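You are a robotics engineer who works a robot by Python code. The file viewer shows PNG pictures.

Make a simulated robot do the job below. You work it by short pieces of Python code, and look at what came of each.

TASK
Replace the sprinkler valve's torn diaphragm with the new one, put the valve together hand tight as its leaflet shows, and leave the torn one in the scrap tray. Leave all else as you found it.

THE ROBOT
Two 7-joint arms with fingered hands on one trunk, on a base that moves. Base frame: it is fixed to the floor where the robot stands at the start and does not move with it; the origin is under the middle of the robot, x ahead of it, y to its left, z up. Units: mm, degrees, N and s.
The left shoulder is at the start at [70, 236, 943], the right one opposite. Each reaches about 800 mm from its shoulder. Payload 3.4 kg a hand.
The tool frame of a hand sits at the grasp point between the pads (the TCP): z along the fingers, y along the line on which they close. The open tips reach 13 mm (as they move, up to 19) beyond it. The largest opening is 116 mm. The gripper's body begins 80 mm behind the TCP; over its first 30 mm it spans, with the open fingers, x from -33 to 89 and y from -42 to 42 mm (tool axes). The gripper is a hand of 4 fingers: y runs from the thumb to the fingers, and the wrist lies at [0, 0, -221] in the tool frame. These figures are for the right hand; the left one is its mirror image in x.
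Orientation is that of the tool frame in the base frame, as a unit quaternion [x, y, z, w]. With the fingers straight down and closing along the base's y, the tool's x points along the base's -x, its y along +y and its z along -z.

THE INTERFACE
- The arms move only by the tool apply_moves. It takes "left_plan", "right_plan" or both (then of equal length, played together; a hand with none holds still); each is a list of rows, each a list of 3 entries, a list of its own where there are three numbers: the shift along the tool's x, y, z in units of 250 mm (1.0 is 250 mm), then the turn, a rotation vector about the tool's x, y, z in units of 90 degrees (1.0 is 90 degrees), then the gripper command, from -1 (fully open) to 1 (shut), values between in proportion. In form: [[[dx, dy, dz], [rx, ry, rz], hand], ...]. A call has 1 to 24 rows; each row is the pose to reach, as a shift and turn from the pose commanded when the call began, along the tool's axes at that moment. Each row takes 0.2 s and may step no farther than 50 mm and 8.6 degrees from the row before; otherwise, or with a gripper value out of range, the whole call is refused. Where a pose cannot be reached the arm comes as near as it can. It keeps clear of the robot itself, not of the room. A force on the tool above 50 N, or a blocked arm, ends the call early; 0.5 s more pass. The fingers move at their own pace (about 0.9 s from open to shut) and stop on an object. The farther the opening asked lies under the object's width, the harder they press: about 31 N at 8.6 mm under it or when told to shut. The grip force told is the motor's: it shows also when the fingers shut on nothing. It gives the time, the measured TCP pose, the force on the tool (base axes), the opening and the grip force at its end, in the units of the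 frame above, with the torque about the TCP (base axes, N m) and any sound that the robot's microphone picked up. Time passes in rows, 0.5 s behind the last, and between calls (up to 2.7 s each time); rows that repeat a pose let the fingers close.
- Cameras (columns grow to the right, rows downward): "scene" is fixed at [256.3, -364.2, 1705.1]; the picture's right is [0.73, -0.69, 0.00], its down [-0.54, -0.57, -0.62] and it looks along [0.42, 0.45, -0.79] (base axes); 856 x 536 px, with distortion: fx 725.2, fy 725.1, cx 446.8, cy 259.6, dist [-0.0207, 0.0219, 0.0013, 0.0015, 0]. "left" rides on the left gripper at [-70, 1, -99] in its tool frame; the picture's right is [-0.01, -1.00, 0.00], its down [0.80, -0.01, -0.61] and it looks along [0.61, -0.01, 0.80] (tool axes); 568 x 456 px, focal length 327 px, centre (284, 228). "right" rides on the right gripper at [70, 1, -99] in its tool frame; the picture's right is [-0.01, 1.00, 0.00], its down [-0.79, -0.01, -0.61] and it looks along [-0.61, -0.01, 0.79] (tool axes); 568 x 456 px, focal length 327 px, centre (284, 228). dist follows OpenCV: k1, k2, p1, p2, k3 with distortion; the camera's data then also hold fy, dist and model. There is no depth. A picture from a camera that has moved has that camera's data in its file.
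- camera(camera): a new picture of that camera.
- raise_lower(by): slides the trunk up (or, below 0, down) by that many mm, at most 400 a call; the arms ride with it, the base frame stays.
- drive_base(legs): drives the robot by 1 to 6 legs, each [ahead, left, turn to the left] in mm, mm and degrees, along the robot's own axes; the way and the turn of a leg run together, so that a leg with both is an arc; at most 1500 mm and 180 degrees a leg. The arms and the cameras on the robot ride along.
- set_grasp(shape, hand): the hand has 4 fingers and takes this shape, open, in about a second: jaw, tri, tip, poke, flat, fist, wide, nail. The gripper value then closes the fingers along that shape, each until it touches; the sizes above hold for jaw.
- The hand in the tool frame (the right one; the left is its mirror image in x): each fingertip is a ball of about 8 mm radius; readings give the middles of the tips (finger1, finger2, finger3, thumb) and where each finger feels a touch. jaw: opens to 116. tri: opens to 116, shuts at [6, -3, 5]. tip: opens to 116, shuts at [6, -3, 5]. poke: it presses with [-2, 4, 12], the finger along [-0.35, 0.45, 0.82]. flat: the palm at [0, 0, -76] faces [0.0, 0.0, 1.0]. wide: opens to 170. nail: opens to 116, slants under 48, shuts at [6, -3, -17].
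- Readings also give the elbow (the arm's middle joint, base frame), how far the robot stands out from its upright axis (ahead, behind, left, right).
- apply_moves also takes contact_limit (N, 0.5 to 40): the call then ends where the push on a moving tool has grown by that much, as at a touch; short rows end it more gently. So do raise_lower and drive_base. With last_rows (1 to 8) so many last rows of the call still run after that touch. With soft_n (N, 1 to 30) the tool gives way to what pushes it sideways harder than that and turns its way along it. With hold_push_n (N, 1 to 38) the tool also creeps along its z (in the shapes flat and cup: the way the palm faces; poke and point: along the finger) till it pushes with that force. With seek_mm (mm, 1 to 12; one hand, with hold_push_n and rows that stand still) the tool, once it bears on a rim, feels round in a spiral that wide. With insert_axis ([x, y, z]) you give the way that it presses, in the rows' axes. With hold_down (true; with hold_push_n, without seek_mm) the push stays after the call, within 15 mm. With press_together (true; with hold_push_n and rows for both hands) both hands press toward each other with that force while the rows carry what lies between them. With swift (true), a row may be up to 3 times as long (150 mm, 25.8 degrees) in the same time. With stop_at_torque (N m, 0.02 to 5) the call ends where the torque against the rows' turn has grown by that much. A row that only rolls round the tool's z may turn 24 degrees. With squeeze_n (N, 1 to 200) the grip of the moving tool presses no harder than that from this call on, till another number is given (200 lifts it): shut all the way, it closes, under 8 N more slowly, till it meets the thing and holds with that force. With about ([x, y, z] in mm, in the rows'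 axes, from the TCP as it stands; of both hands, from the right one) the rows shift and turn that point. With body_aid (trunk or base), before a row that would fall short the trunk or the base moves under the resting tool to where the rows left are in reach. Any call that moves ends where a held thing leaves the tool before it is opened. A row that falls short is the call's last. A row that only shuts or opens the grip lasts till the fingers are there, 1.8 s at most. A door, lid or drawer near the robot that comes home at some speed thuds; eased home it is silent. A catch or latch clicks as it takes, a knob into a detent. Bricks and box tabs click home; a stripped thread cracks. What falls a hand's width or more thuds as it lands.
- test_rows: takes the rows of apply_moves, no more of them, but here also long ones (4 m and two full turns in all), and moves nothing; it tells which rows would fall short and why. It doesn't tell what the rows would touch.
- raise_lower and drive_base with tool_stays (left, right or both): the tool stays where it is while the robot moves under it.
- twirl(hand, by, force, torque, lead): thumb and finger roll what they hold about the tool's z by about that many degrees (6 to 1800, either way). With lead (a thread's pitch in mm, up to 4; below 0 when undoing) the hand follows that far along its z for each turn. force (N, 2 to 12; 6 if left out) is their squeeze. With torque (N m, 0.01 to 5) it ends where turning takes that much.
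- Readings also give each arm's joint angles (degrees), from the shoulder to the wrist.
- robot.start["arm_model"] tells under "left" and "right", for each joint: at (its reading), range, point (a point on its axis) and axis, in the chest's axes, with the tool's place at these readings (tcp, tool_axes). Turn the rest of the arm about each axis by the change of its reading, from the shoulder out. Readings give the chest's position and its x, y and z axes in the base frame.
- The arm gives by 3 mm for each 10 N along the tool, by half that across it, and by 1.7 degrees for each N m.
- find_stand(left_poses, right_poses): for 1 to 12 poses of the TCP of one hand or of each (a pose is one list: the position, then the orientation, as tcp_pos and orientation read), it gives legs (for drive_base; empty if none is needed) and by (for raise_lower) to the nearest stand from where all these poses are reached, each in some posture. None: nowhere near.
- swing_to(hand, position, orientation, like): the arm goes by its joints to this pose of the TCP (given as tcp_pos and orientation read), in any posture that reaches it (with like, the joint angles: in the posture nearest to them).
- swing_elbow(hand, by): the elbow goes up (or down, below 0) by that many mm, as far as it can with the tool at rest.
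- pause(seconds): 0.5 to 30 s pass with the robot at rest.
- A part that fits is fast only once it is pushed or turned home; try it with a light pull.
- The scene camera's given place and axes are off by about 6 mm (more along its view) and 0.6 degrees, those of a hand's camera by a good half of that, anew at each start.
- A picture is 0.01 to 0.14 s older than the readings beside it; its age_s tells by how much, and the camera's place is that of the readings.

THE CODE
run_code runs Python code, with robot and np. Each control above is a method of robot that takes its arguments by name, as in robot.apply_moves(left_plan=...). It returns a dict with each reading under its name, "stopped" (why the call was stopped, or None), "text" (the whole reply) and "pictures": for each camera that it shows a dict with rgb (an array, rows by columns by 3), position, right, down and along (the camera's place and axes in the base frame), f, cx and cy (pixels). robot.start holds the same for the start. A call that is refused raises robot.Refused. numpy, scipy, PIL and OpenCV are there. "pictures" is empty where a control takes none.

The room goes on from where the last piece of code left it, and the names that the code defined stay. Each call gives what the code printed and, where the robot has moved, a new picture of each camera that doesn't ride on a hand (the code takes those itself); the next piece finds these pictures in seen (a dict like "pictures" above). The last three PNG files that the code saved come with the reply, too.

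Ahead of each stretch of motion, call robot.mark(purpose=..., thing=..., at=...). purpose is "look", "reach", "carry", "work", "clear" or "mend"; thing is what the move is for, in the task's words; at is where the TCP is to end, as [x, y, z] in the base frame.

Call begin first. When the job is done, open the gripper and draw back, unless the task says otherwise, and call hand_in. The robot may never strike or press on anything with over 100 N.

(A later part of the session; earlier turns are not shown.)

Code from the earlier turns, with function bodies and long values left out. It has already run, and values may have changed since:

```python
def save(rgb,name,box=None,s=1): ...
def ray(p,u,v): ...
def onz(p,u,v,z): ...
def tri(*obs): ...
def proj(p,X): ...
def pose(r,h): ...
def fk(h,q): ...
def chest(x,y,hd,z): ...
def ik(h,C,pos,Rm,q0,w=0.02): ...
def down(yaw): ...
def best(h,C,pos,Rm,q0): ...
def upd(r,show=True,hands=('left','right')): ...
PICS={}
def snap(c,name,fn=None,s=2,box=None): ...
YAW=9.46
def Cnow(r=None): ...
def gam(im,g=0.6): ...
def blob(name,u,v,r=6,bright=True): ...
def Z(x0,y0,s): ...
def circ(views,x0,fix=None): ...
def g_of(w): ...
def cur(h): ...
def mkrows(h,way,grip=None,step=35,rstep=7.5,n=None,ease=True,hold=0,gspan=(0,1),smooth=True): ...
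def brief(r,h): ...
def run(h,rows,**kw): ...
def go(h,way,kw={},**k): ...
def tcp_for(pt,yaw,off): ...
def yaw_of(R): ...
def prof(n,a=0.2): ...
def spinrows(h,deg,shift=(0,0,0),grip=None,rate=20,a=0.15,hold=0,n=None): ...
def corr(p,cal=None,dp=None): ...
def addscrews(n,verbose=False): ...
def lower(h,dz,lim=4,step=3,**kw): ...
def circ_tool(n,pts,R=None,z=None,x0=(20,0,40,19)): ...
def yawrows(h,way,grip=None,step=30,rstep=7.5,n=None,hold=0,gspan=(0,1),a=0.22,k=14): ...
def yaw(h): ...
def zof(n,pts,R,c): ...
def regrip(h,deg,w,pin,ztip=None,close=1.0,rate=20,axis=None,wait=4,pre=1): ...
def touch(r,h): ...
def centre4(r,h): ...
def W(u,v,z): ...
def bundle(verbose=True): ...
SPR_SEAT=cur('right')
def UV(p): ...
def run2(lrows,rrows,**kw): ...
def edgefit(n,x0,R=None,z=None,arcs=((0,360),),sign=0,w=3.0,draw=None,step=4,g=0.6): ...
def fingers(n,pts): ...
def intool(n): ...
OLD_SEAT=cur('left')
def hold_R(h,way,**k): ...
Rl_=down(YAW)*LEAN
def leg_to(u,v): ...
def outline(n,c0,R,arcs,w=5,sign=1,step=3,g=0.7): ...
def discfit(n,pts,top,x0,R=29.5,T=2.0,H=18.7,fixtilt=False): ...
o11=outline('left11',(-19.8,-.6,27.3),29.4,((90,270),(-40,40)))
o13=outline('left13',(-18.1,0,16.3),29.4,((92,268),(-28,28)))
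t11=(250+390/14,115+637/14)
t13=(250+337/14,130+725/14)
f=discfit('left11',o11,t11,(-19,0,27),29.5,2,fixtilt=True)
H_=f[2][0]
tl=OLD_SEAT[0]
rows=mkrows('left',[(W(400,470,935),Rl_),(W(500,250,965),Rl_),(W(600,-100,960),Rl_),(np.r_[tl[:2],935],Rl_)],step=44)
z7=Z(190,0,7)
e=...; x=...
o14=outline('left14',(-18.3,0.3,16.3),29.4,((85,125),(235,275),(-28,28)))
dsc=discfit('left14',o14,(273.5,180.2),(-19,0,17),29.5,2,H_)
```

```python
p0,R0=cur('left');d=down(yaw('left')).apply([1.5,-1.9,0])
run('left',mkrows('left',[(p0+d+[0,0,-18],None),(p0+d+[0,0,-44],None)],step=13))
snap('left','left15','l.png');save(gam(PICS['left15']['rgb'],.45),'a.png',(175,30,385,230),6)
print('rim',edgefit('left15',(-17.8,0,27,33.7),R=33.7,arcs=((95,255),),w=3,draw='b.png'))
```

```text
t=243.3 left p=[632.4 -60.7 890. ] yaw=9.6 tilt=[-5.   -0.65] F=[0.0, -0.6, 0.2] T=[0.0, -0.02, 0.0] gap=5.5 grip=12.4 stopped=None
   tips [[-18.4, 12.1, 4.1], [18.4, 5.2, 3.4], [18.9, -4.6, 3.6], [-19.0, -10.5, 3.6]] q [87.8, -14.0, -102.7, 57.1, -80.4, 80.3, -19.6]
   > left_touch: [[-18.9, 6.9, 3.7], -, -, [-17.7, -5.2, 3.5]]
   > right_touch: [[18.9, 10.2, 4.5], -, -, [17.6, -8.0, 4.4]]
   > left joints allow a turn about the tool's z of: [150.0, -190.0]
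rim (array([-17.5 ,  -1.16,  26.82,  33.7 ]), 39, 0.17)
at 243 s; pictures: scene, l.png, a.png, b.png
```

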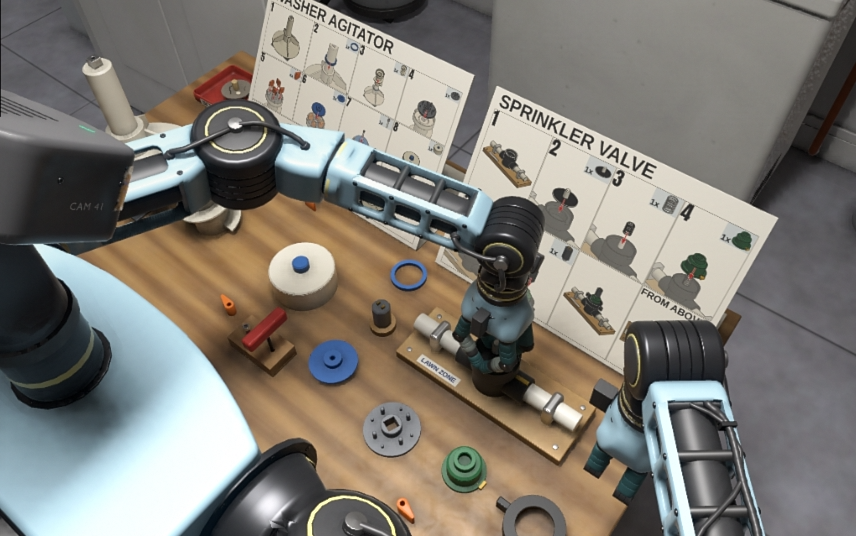

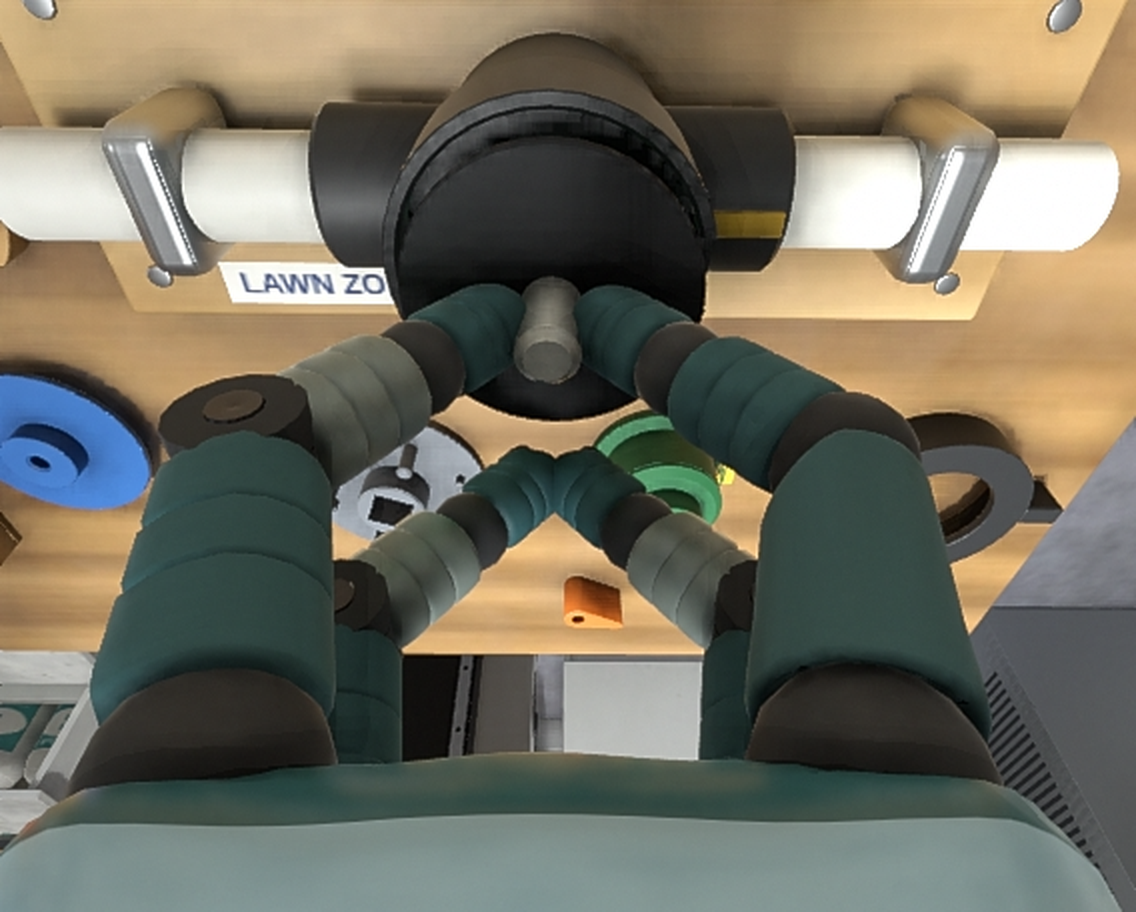

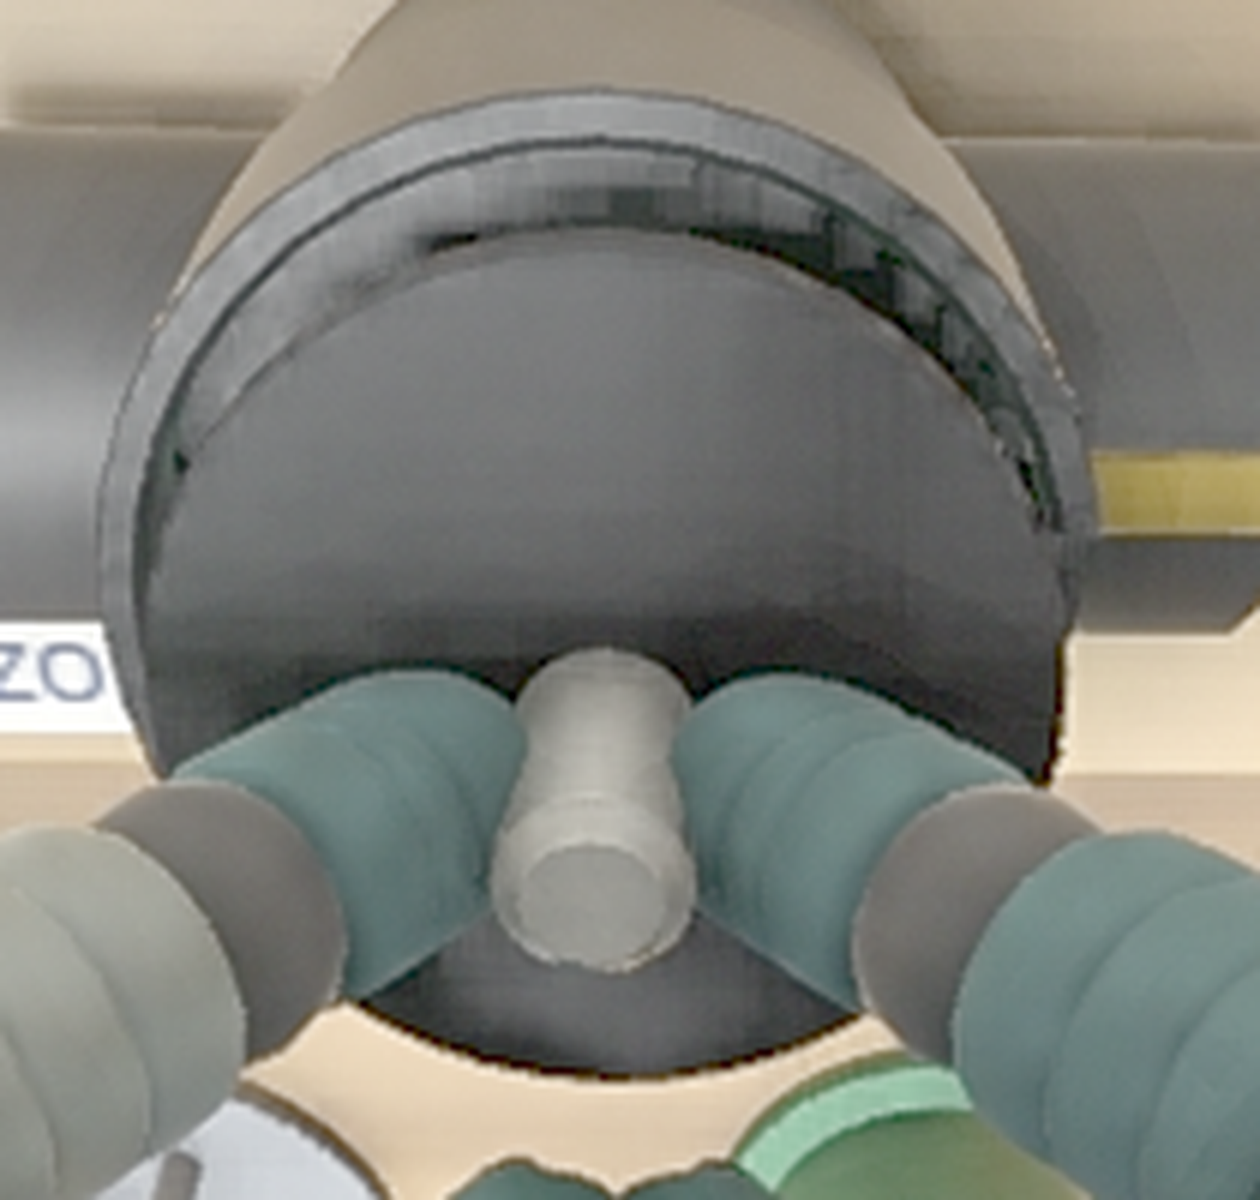

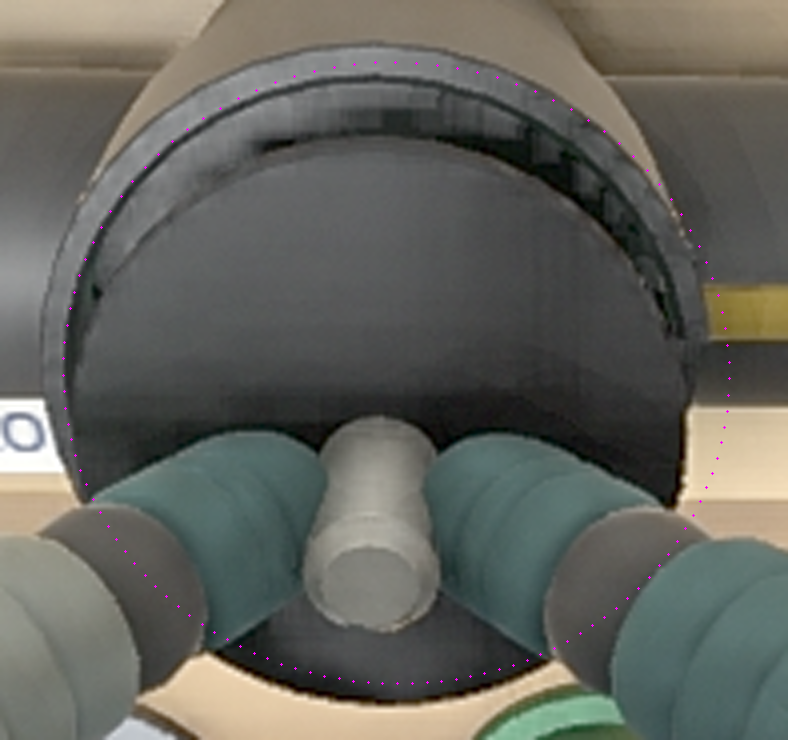

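```python
z6=Z(175,30,6)
x,e=circ_tool('left15',z6([(600,90),(450,110),(300,180),(165,320),(110,440),(97,540),(110,670),(155,770),(750,110),(900,190),(1040,340),(1090,460),(1098,520)]),R=33.7,x0=(-19,0,27,14));print('rim',x,e)
print('inner',circ_tool('left15',z6([(600,140),(450,160),(300,240),(180,385),(135,540),(750,165),(890,250),(1010,390),(1058,520)]),z=x[2],x0=(-19,0,27,30)))
```

```text
rim [-18.89   0.88  26.99] 0.11
inner (array([-18.79,   1.04,  31.12]), 0.13)
at 243 s; pictures: none, as the robot has not moved
```

```python
p0,R0=cur('left');d=down(yaw('left')).apply([-1.0,0.45,0])
rows=[[(R0.inv().apply(d+[0,0,-z])/250).tolist(),[0,0,0],1.0] for z in (2,4,6,8,10,12,14,16,18)]
r=run('left',rows,contact_limit=3)
snap('left','left16');save(gam(PICS['left16']['rgb'],.45),'a.png',(175,30,385,230),6)
save(gam(PICS['left3']['rgb'],.45),'b.png',(175,30,385,230),6)
```

```text
t=245.5 left p=[632.4 -59.9 877.5] yaw=9.6 tilt=[-4.87 -0.76] F=[-0.4, -0.1, -0.3] T=[-0.01, 0.01, -0.03] gap=4.6 grip=11.8 stopped=stopped in row 9 (left hand): the force on the tool changed by as much as was asked; the commanded pose now lies on the row's line, as far along as the tool got
   tips [[-19.0, 10.2, 4.7], [18.4, 5.2, 3.4], [18.0, -5.3, 2.4], [-19.3, -10.1, 4.0]] q [86.4, -14.5, -103.6, 55.7, -81.0, 79.2, -20.4]
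   > left_touch: [[-18.6, 7.2, 4.9], -, -, [-18.0, -5.6, 5.9]]
   > right_touch: [[18.8, 9.6, 3.3], -, -, [18.1, -8.2, 4.7]]
   > left joints allow a turn about the tool's z of: [150.0, -190.0]
   > stopped in row 9 (left hand): the force on the tool changed by as much as was asked; the commanded pose now lies on the row's line, as far along as the tool got
at 246 s; pictures: scene, a.png, b.png
```

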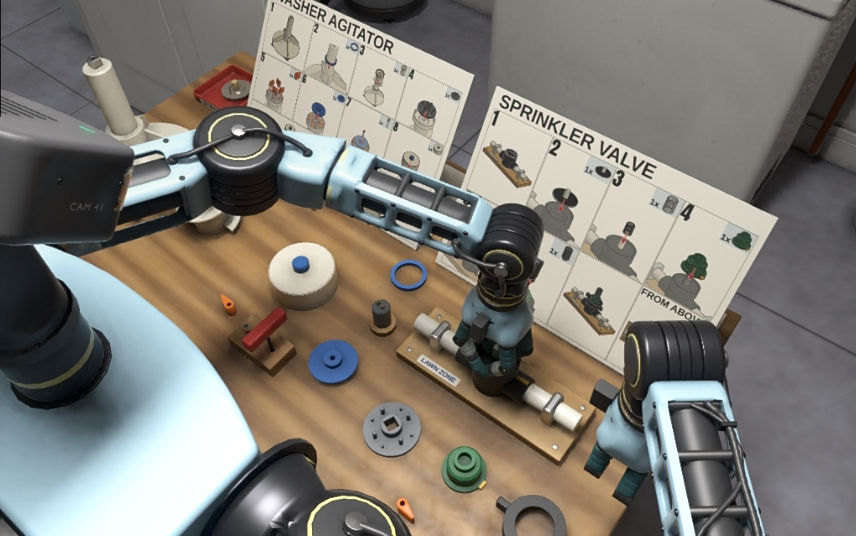

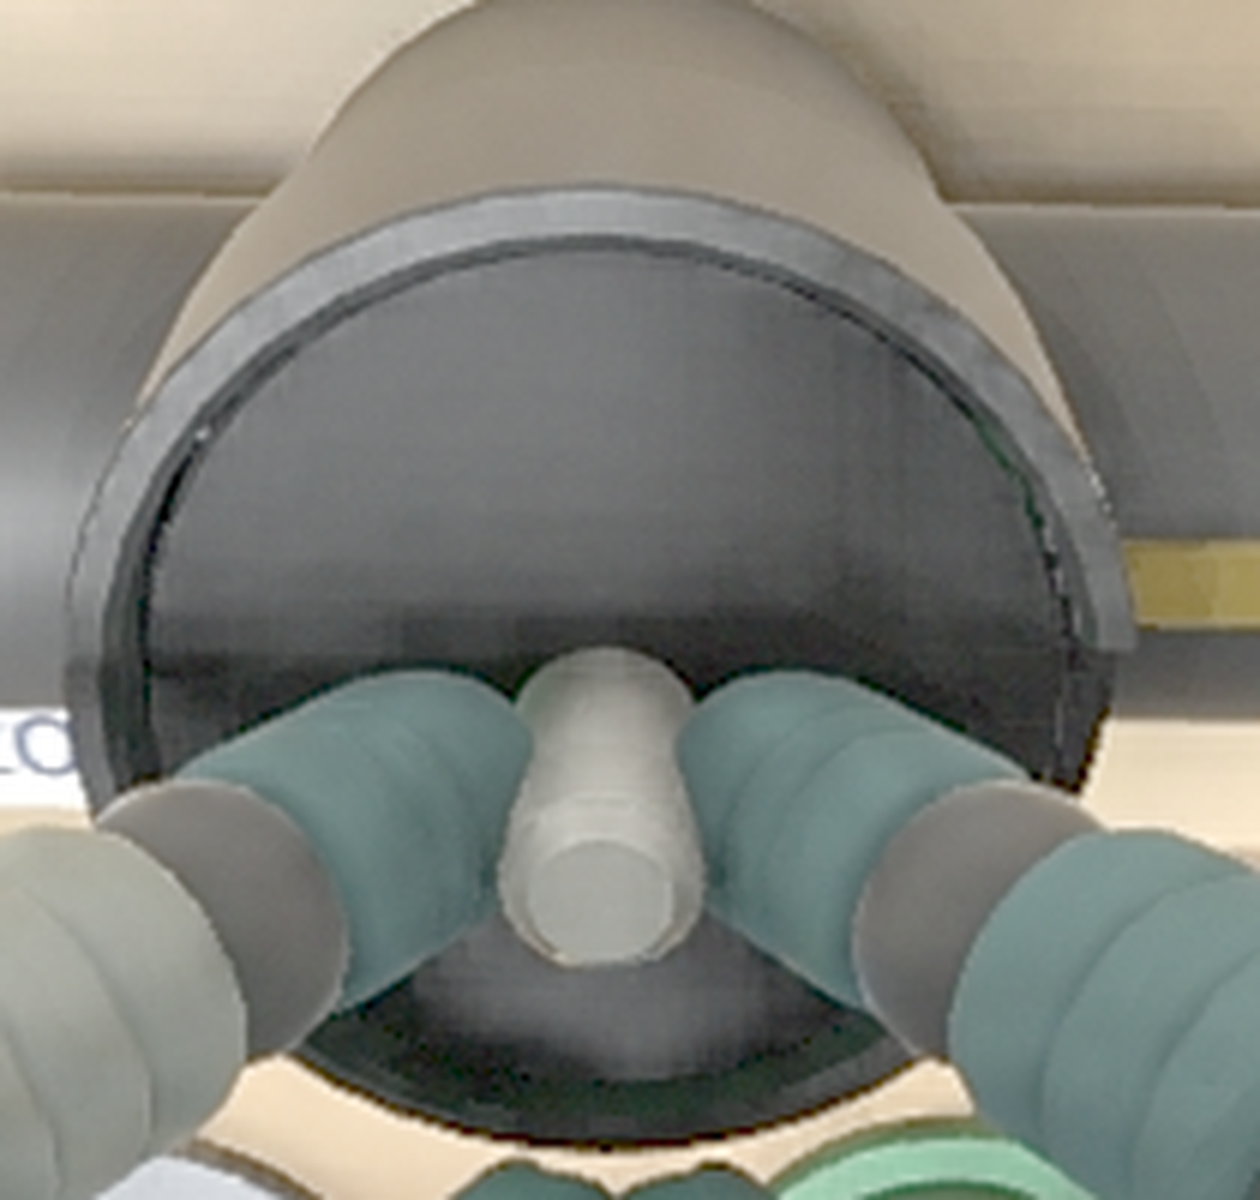

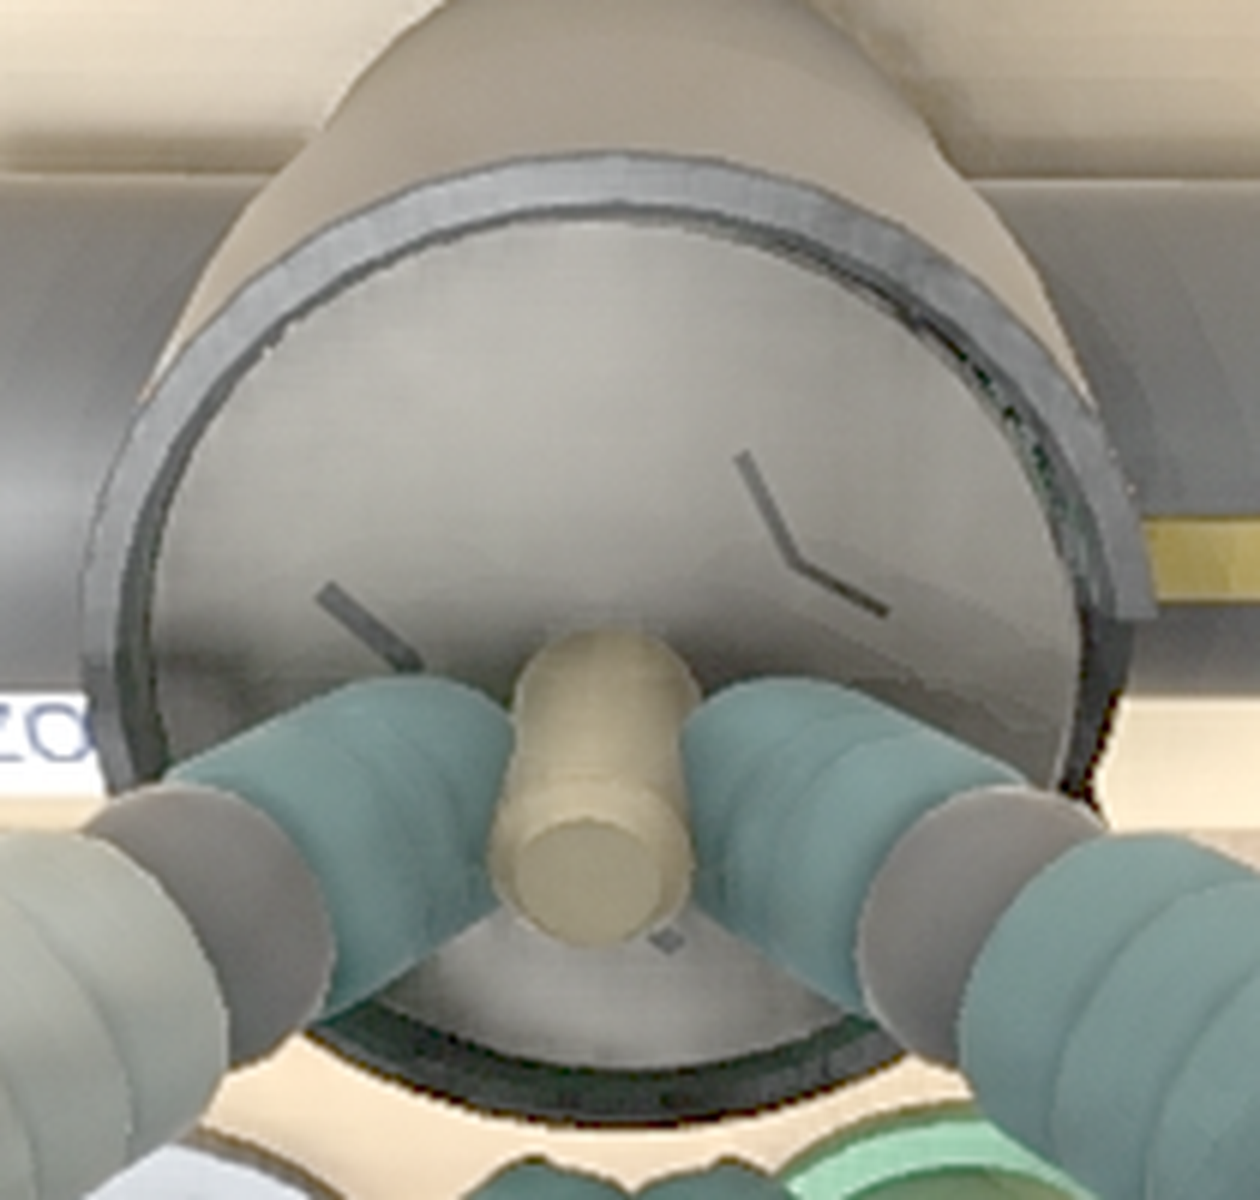

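```python
robot.mark(purpose='clear',thing='new diaphragm',at=W(540,290,1000).tolist())
p0,R0=cur('left');up=lambda z:(R0.inv().apply([0,0,z])/250).tolist()
g=g_of(24)
run('left',[[up(0),[0,0,0],g],[up(1.5),[0,0,0],g],[up(10),[0,0,0],g],[up(25),[0,0,0],g],[up(40),[0,0,0],g]])
snap('left','left17');save(gam(PICS['left17']['rgb'],.45),'a.png',(175,0,385,200),6)
ts=SPR_SEAT[0]
robot.mark(purpose='carry',thing='spring',at=ts.tolist())
p0,_=cur('left');pr,_=cur('right');dy=YAW+90-yaw('right')
lrows=mkrows('left',[(p0+[-5,40,50],down(YAW)),(W(540,290,1000),down(YAW))],step=36)
rrows=yawrows('right',[([ts[0]-3,ts[1]-30,955],dy),([ts[0],ts[1],925],dy)],step=26)
rrows=[[[0,0,0],[0,0,0],1.0]]*4+rrows
print(len(lrows),len(rrows))
run2(lrows,rrows)
snap('right','right40','r.png');save(gam(PICS['right40']['rgb'],.6),'b.png',(195,20,355,210),6)
```

```text
t=247.7 left p=[632.8 -59.6 918. ] yaw=9.8 tilt=[-4.76 -0.75] F=[0.3, 0.1, -0.1] T=[0.02, -0.02, 0.02] gap=23.7 grip=0.0 stopped=None
   tips [[-19.2, 20.3, 4.6], [18.4, 19.8, 4.8], [18.6, -19.5, 5.3], [-19.4, -20.7, 5.3]] q [90.6, -13.2, -100.7, 58.6, -79.2, 82.6, -19.0]
   > right_touch: [[18.7, 9.8, 3.9], -, -, [18.1, -8.4, 3.8]]
   > left joints allow a turn about the tool's z of: [150.0, -190.0]
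19 17
t=252.8 left p=[ 485.6  376.2 1000.7] yaw=9.4 tilt=[-0.22 -0.13] F=[0.3, 0.0, -1.1] T=[0.0, -0.03, 0.02] gap=23.7 grip=0.1 stopped=None
   tips [[-19.2, 20.3, 4.6], [18.4, 19.8, 4.8], [18.6, -19.5, 5.3], [-19.4, -20.7, 5.3]] q [106.1, 85.2, -98.8, 127.9, -84.4, 95.0, -47.1]
   > right_touch: [[19.1, 9.7, 4.3], -, -, [17.2, -8.3, 3.6]]
   > left joints allow a turn about the tool's z of: [120.0, -220.0]
   > right joints allow a turn about the tool's z of: [290.0, -50.0]
t=252.8 right p=[646.  -38.1 925.3] yaw=99.2 tilt=[-0.07 -0.09] F=[-0.2, -0.1, 0.0] T=[0.03, -0.02, 0.01] gap=8.4 grip=8.0 stopped=None
   tips [[18.6, 14.7, 3.8], [-19.0, 5.1, 5.3], [-19.4, -6.0, 5.4], [18.5, -13.4, 4.4]] q [67.3, 34.7, -70.1, 103.4, 73.2, -100.2, -115.9]
   > right_touch: [[19.1, 9.7, 4.3], -, -, [17.2, -8.3, 3.6]]
   > left joints allow a turn about the tool's z of: [120.0, -220.0]
   > right joints allow a turn about the tool's z of: [290.0, -50.0]
at 253 s; pictures: scene, a.png, r.png, b.png
```

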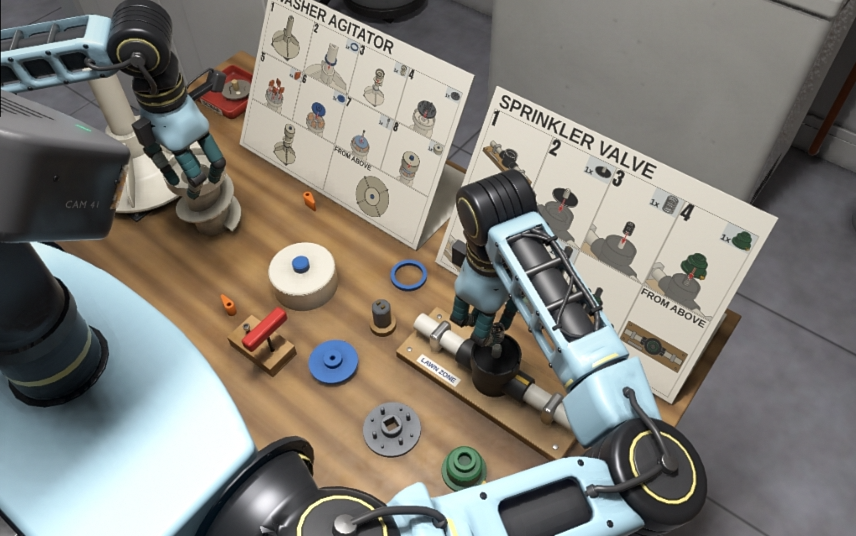

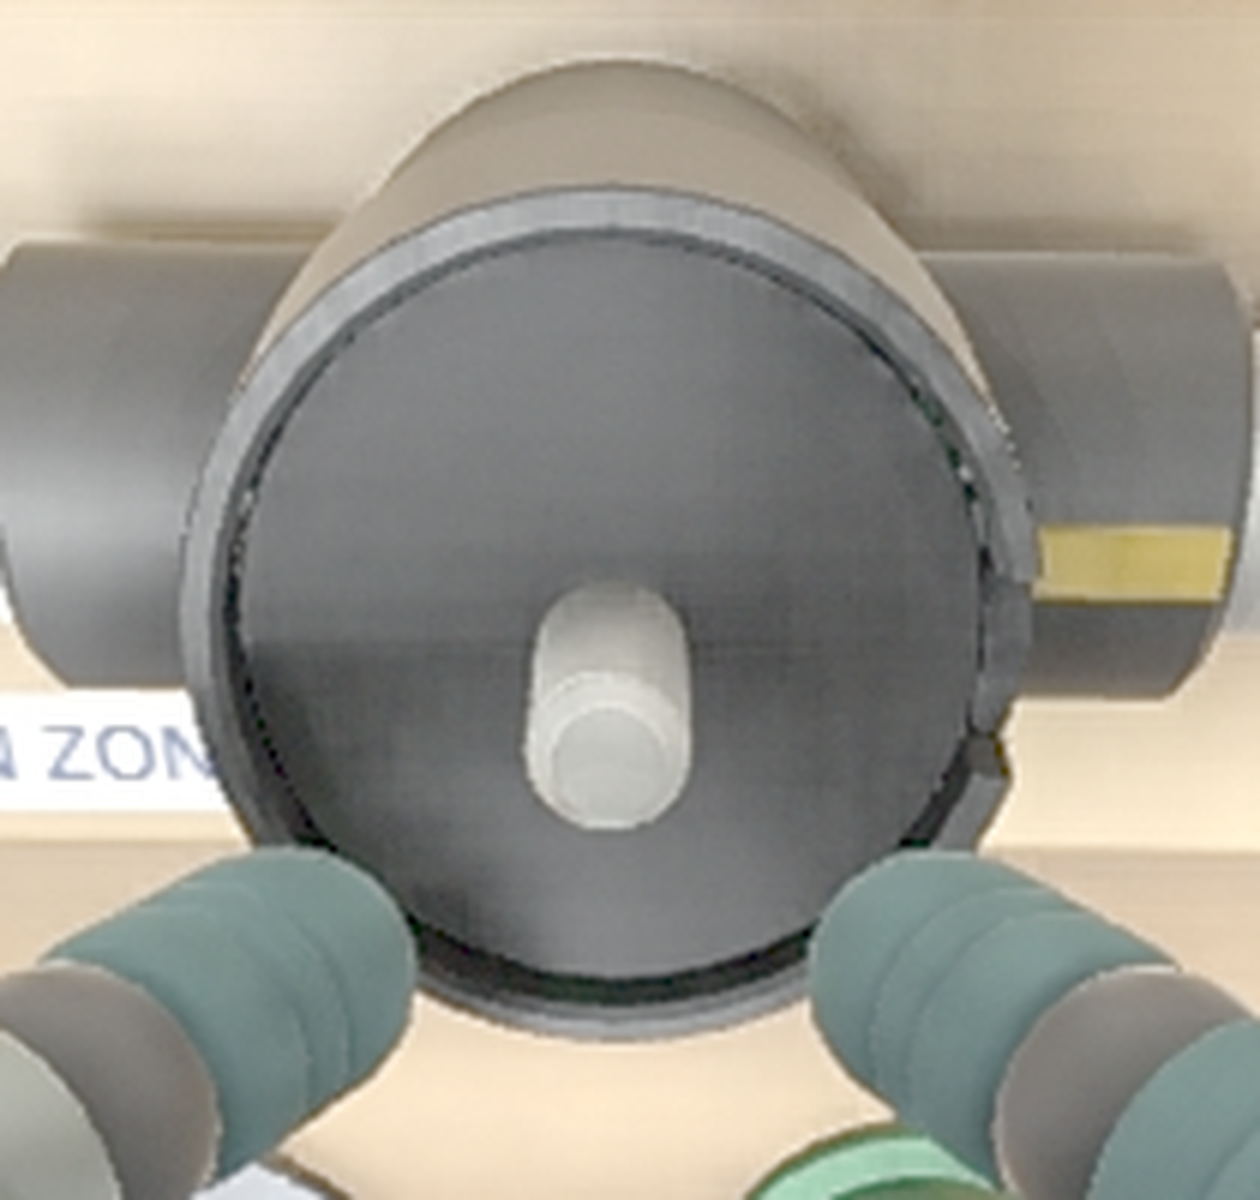

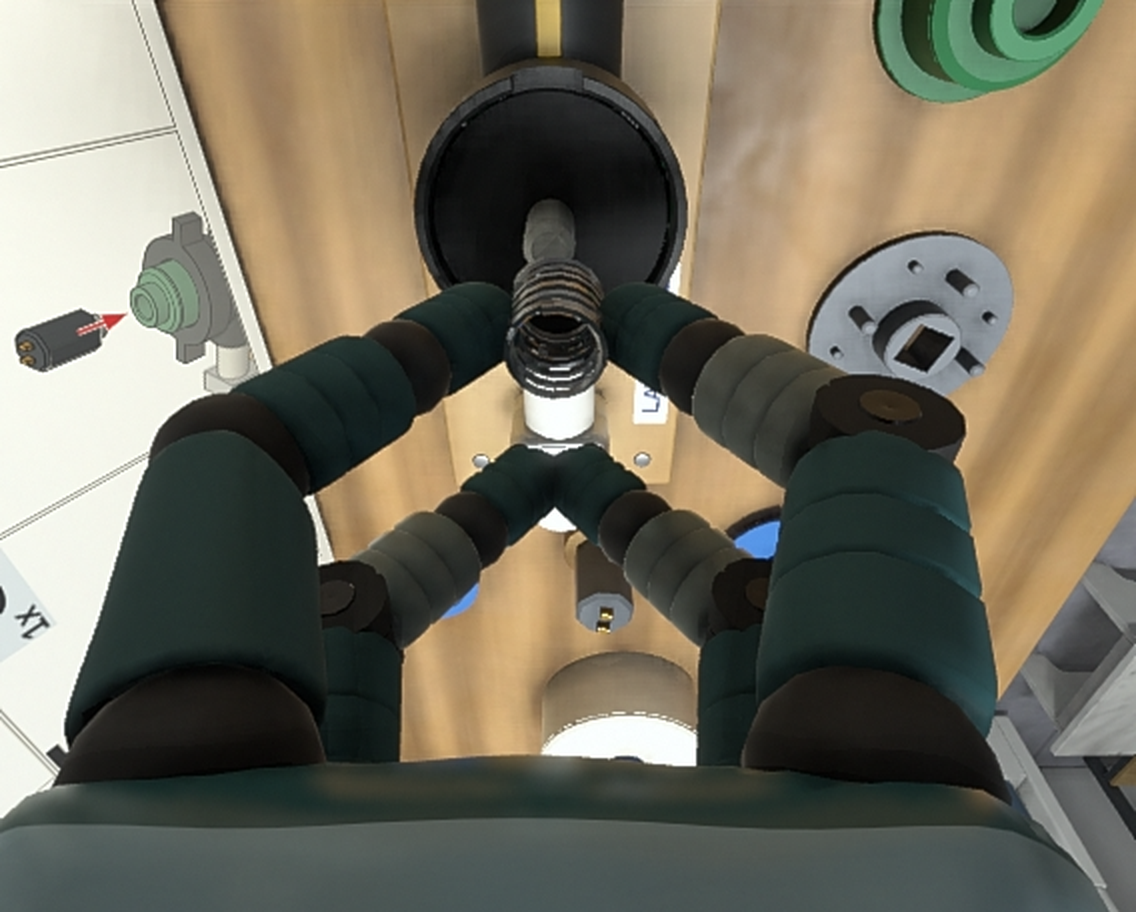

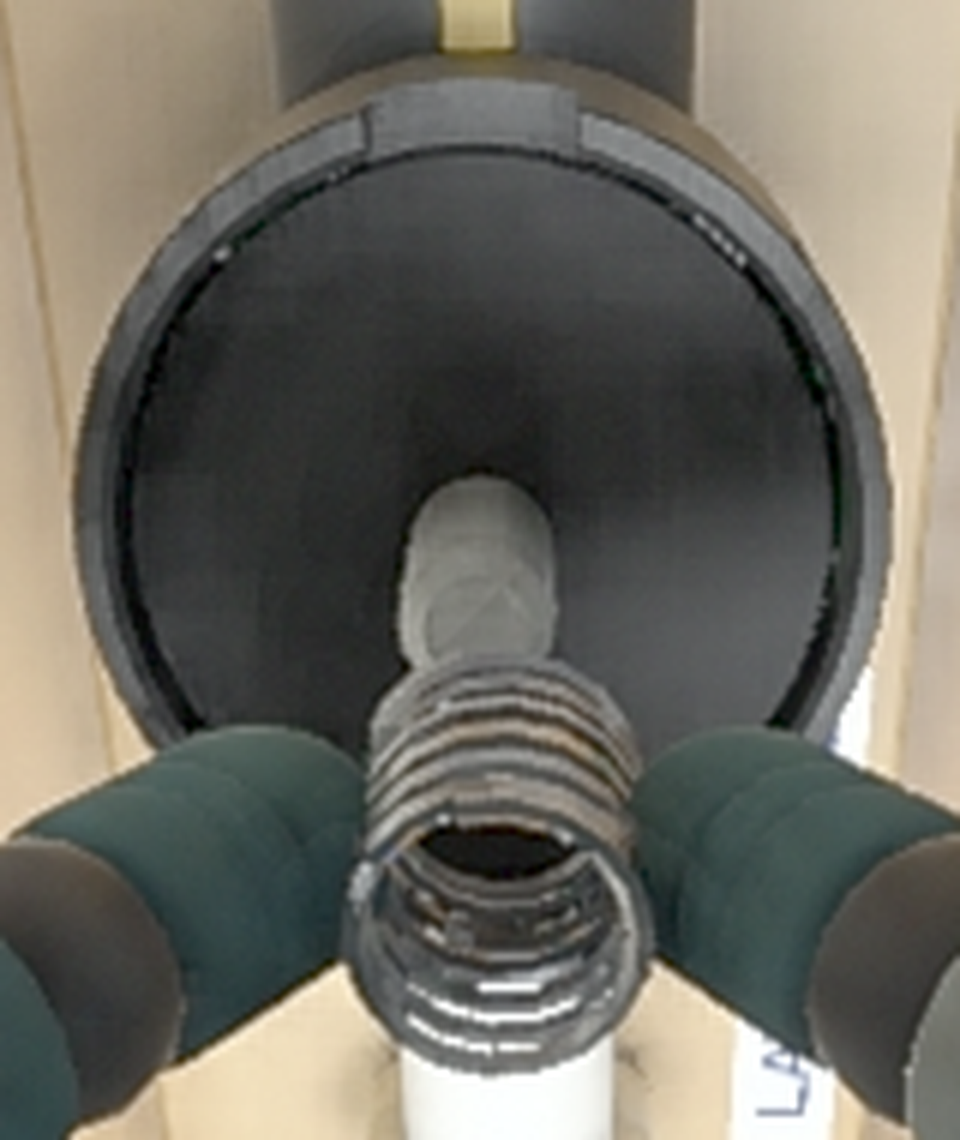

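```python
z6=Z(195,20,6)
print('rim',circ_tool('right40',z6([(355,115),(200,200),(105,350),(75,510),(100,660),(150,750),(590,115),(790,235),(865,370),(890,520),(865,670),(820,745)]),R=33.7,x0=(19,0,62,14)))
print('disc',circ_tool('right40',z6([(480,160),(300,200),(170,340),(135,510),(190,700),(680,215),(800,370),(835,520),(780,715)]),R=29.4,x0=(19,0,65,14)))
ct=intool('right40')
for z in (43,45,47): print('stem top',onz(ct,*z6([(478,622)])[0],z))
print('spring top',circ_tool('right40',z6([(497,798),(390,840),(342,940),(390,1035),(497,1073),(610,1030),(654,935),(605,838)]),R=9,x0=(18,0,-3,9)))
print('spring bottom',circ_tool('right40',z6([(503,652),(430,668),(380,715),(575,672),(625,720)]),z=21,x0=(18,0,21,9)))
z7=Z(195,70,7)
print('ref top',circ_tool('right35',z7([(590,572),(470,620),(413,735),(470,860),(597,908),(720,860),(779,735),(720,618)]),R=9,x0=(18,0,-3,9)))
print('ref bottom',circ_tool('right35',z7([(590,400),(500,428),(445,485),(680,425),(740,485)]),z=21,x0=(18,0,21,9)))
```

```text
rim (array([18.18, -1.22, 61.95]), 0.19)
disc (array([18.23, -1.11, 64.87]), 0.24)
stem top [19.87 -1.19 43.  ]
stem top [19.17 -1.25 45.  ]
stem top [18.47 -1.31 47.  ]
spring top (array([16.16,  0.8 , -0.18]), 0.08)
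spring bottom (array([16.18,  0.75,  9.51]), 0.03)
ref top (array([17.63,  1.59, -2.74]), 0.1)
ref bottom (array([16.72,  1.24,  9.5 ]), 0.03)
at 253 s; pictures: none, as the robot has not moved
```

```python
p0,R0=cur('right');d=down(yaw('right')).apply([1.6,-1.9,0])
run('right',mkrows('right',[(p0+d+[0,0,-20],None)],step=10))
snap('right','right41');save(gam(PICS['right41']['rgb'],.6),'a.png',(195,20,355,210),6)
r=lower('right',-30,lim=2.5)
snap('right','right42');save(gam(PICS['right42']['rgb'],.6),'b.png',(195,70,355,240),7)
```

```text
t=254.2 right p=[649.3 -40.  905. ] yaw=99.2 tilt=[-0.24 -0.1 ] F=[-0.4, 0.0, 0.3] T=[0.0, 0.03, 0.01] gap=8.5 grip=8.2 stopped=None
   tips [[18.6, 14.7, 3.8], [-19.0, 5.1, 5.3], [-19.4, -6.0, 5.4], [18.5, -13.4, 4.4]] q [65.6, 34.7, -71.3, 102.2, 71.2, -97.9, -117.0]
   > right_touch: [[19.4, 10.0, 3.7], -, -, [18.0, -8.5, 4.0]]
   > right joints allow a turn about the tool's z of: [300.0, -50.0]
t=256.8 right p=[649.4 -39.3 879.6] yaw=99.2 tilt=[-0.24 -0.1 ] F=[-0.7, 0.0, -1.4] T=[0.01, 0.0, 0.0] gap=8.0 grip=7.6 stopped=stopped in row 10 (right hand): the force on the tool changed by as much as was asked; the commanded pose now lies on the row's line, as far along as the tool got
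   tips [[19.3, 16.4, 3.8], [-18.9, 5.2, 3.6], [-19.9, -6.6, 4.3], [18.4, -12.5, 3.2]] q [63.5, 34.6, -72.7, 100.8, 69.0, -95.2, -118.0]
   > right_touch: [[19.2, 10.1, 3.5], -, -, [16.5, -8.5, 2.9]]
   > right joints allow a turn about the tool's z of: [300.0, -50.0]
   > stopped in row 10 (right hand): the force on the tool changed by as much as was asked; the commanded pose now lies on the row's line, as far along as the tool got
at 257 s; pictures: scene, a.png, b.png
```

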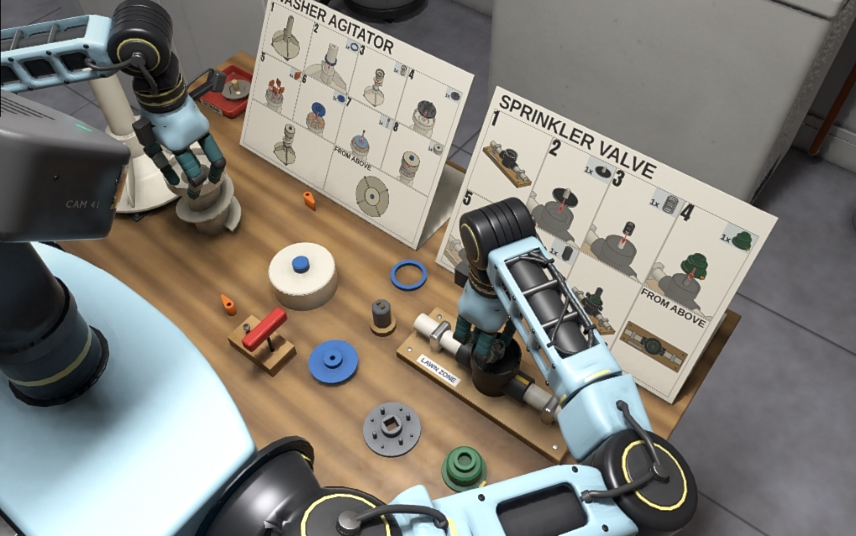

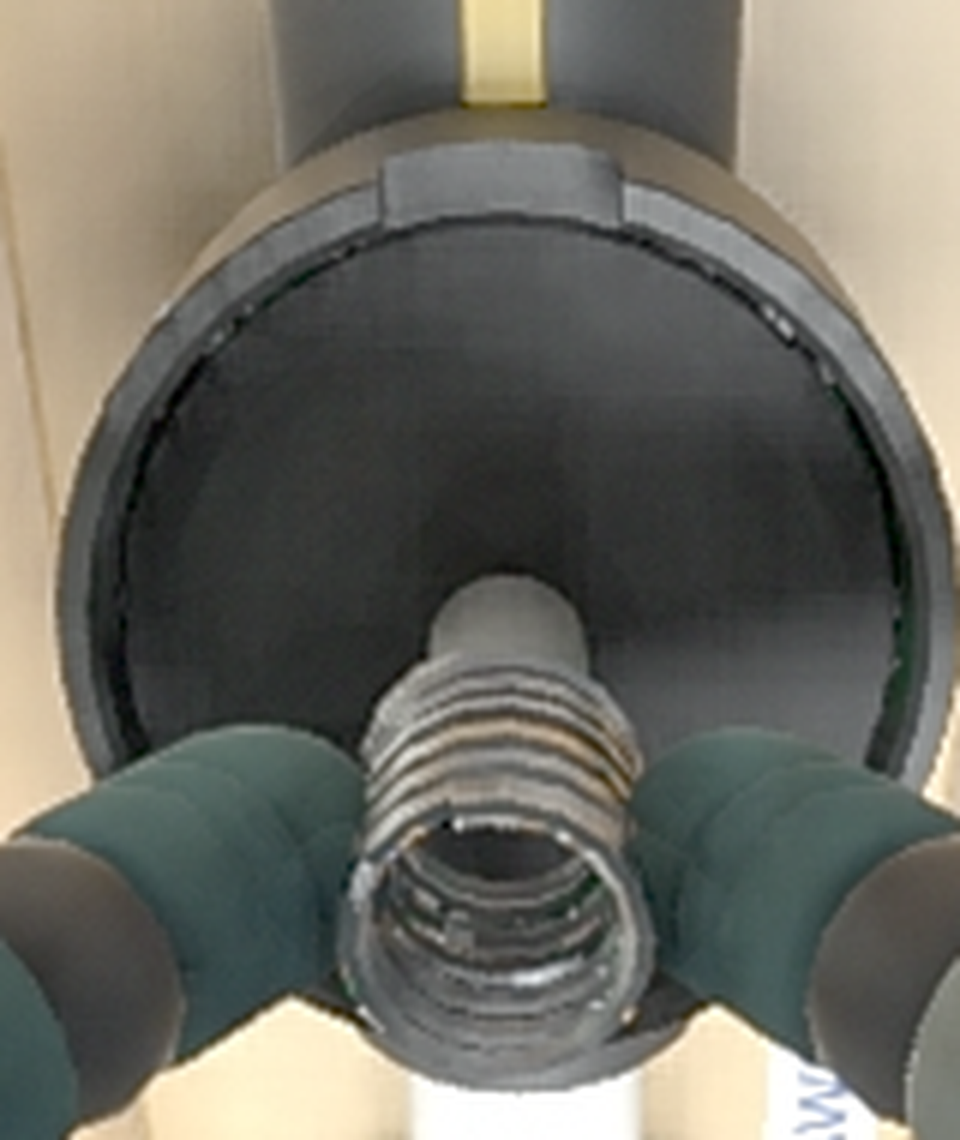

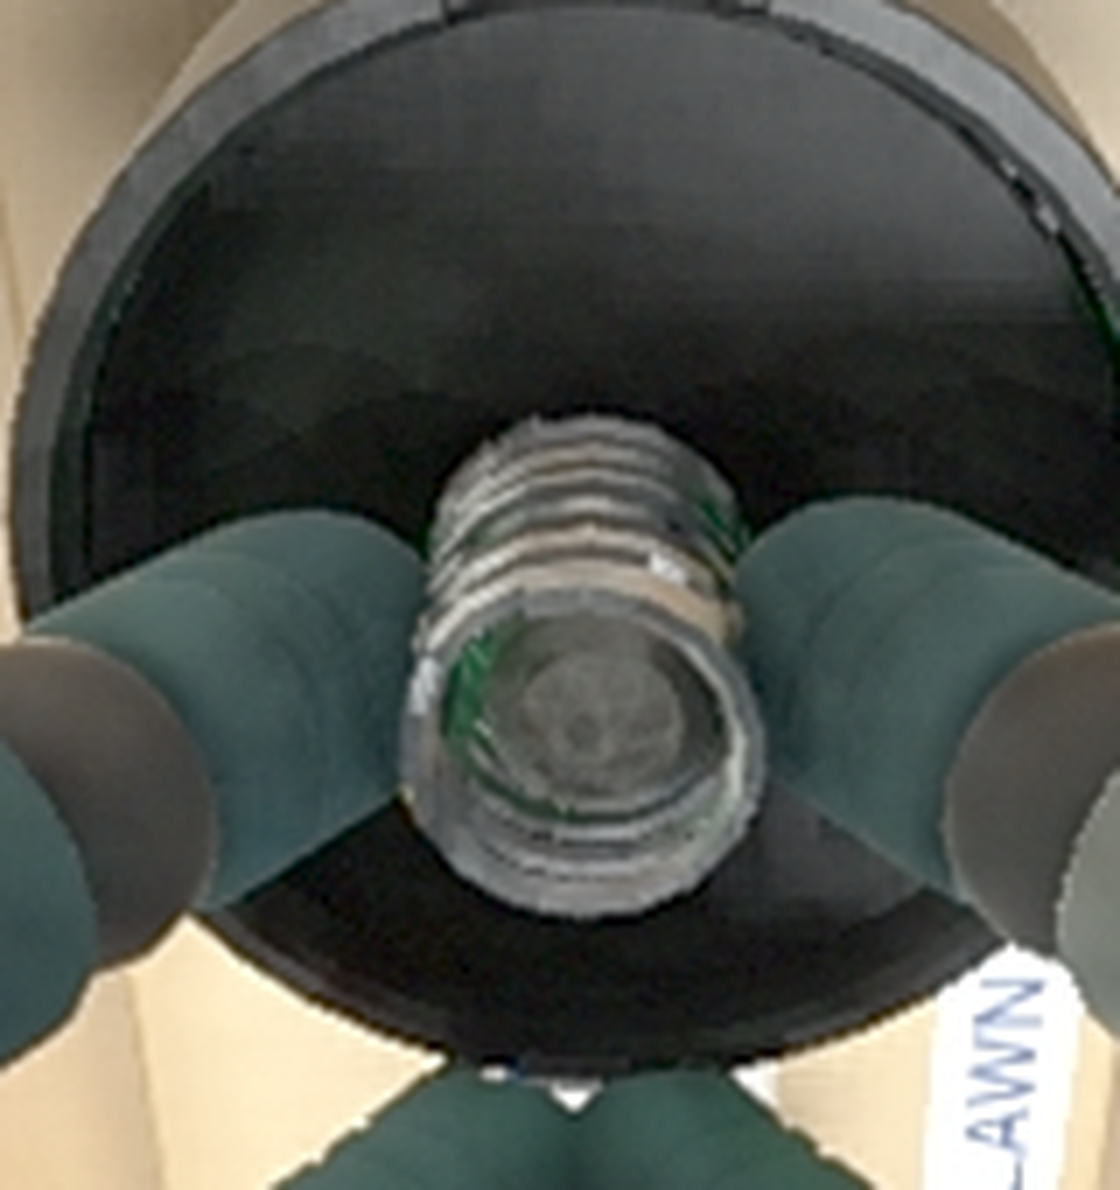

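```python
robot.mark(purpose='clear',thing='spring',at=(cur('right')[0]+[0,0,45]).tolist())
g=g_of(30);up=lambda z:[0,0,-z/250]
run('right',[[up(0),[0,0,0],g],[up(1),[0,0,0],g],[up(10),[0,0,0],g],[up(25),[0,0,0],g],[up(42),[0,0,0],g]])
snap('right','right43');save(gam(PICS['right43']['rgb'],.6),'a.png',(195,20,355,210),6)
bp=np.array([527.6,-119.4])
robot.mark(purpose='reach',thing='bonnet',at=[*bp,801])
p0,_=cur('right');dy=YAW+90-yaw('right')
run('right',yawrows('right',[(p0+[-15,-10,12],dy),([bp[0]+8,bp[1]+4,915],dy),([*bp,845],dy)],step=28,grip=g_of(50),gspan=(0.2,0.7)))
snap('right','right44','r.png');save(gam(PICS['right44']['rgb'],.45),'b.png',(195,55,355,225),7)
```

```text
t=259.1 right p=[649.5 -39.1 923.5] yaw=99.2 tilt=[-0.07 -0.09] F=[0.2, 0.7, -0.8] T=[0.07, -0.02, 0.01] gap=31.3 grip=0.0 stopped=None
   tips [[19.3, 23.5, 3.9], [-18.6, 22.8, 5.2], [-19.1, -23.2, 5.3], [18.8, -23.5, 3.2]] q [66.9, 34.7, -69.8, 102.7, 72.7, -100.0, -116.7]
   > right joints allow a turn about the tool's z of: [290.0, -50.0]
t=261.4 right p=[ 527.8 -118.7  844.3] yaw=99.7 tilt=[ 0.01 -0.16] F=[0.8, -0.9, 0.5] T=[0.03, -0.02, -0.03] gap=50.0 grip=0.1 stopped=None
   tips [[19.0, 31.7, 3.3], [-18.7, 33.0, 5.4], [-19.1, -33.2, 5.0], [19.0, -33.4, 3.9]] q [49.9, 57.7, -74.6, 132.4, 61.8, -89.6, -108.5]
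   > right joints allow a turn about the tool's z of: [300.0, -60.0]
at 261 s; pictures: scene, a.png, r.png, b.png
```

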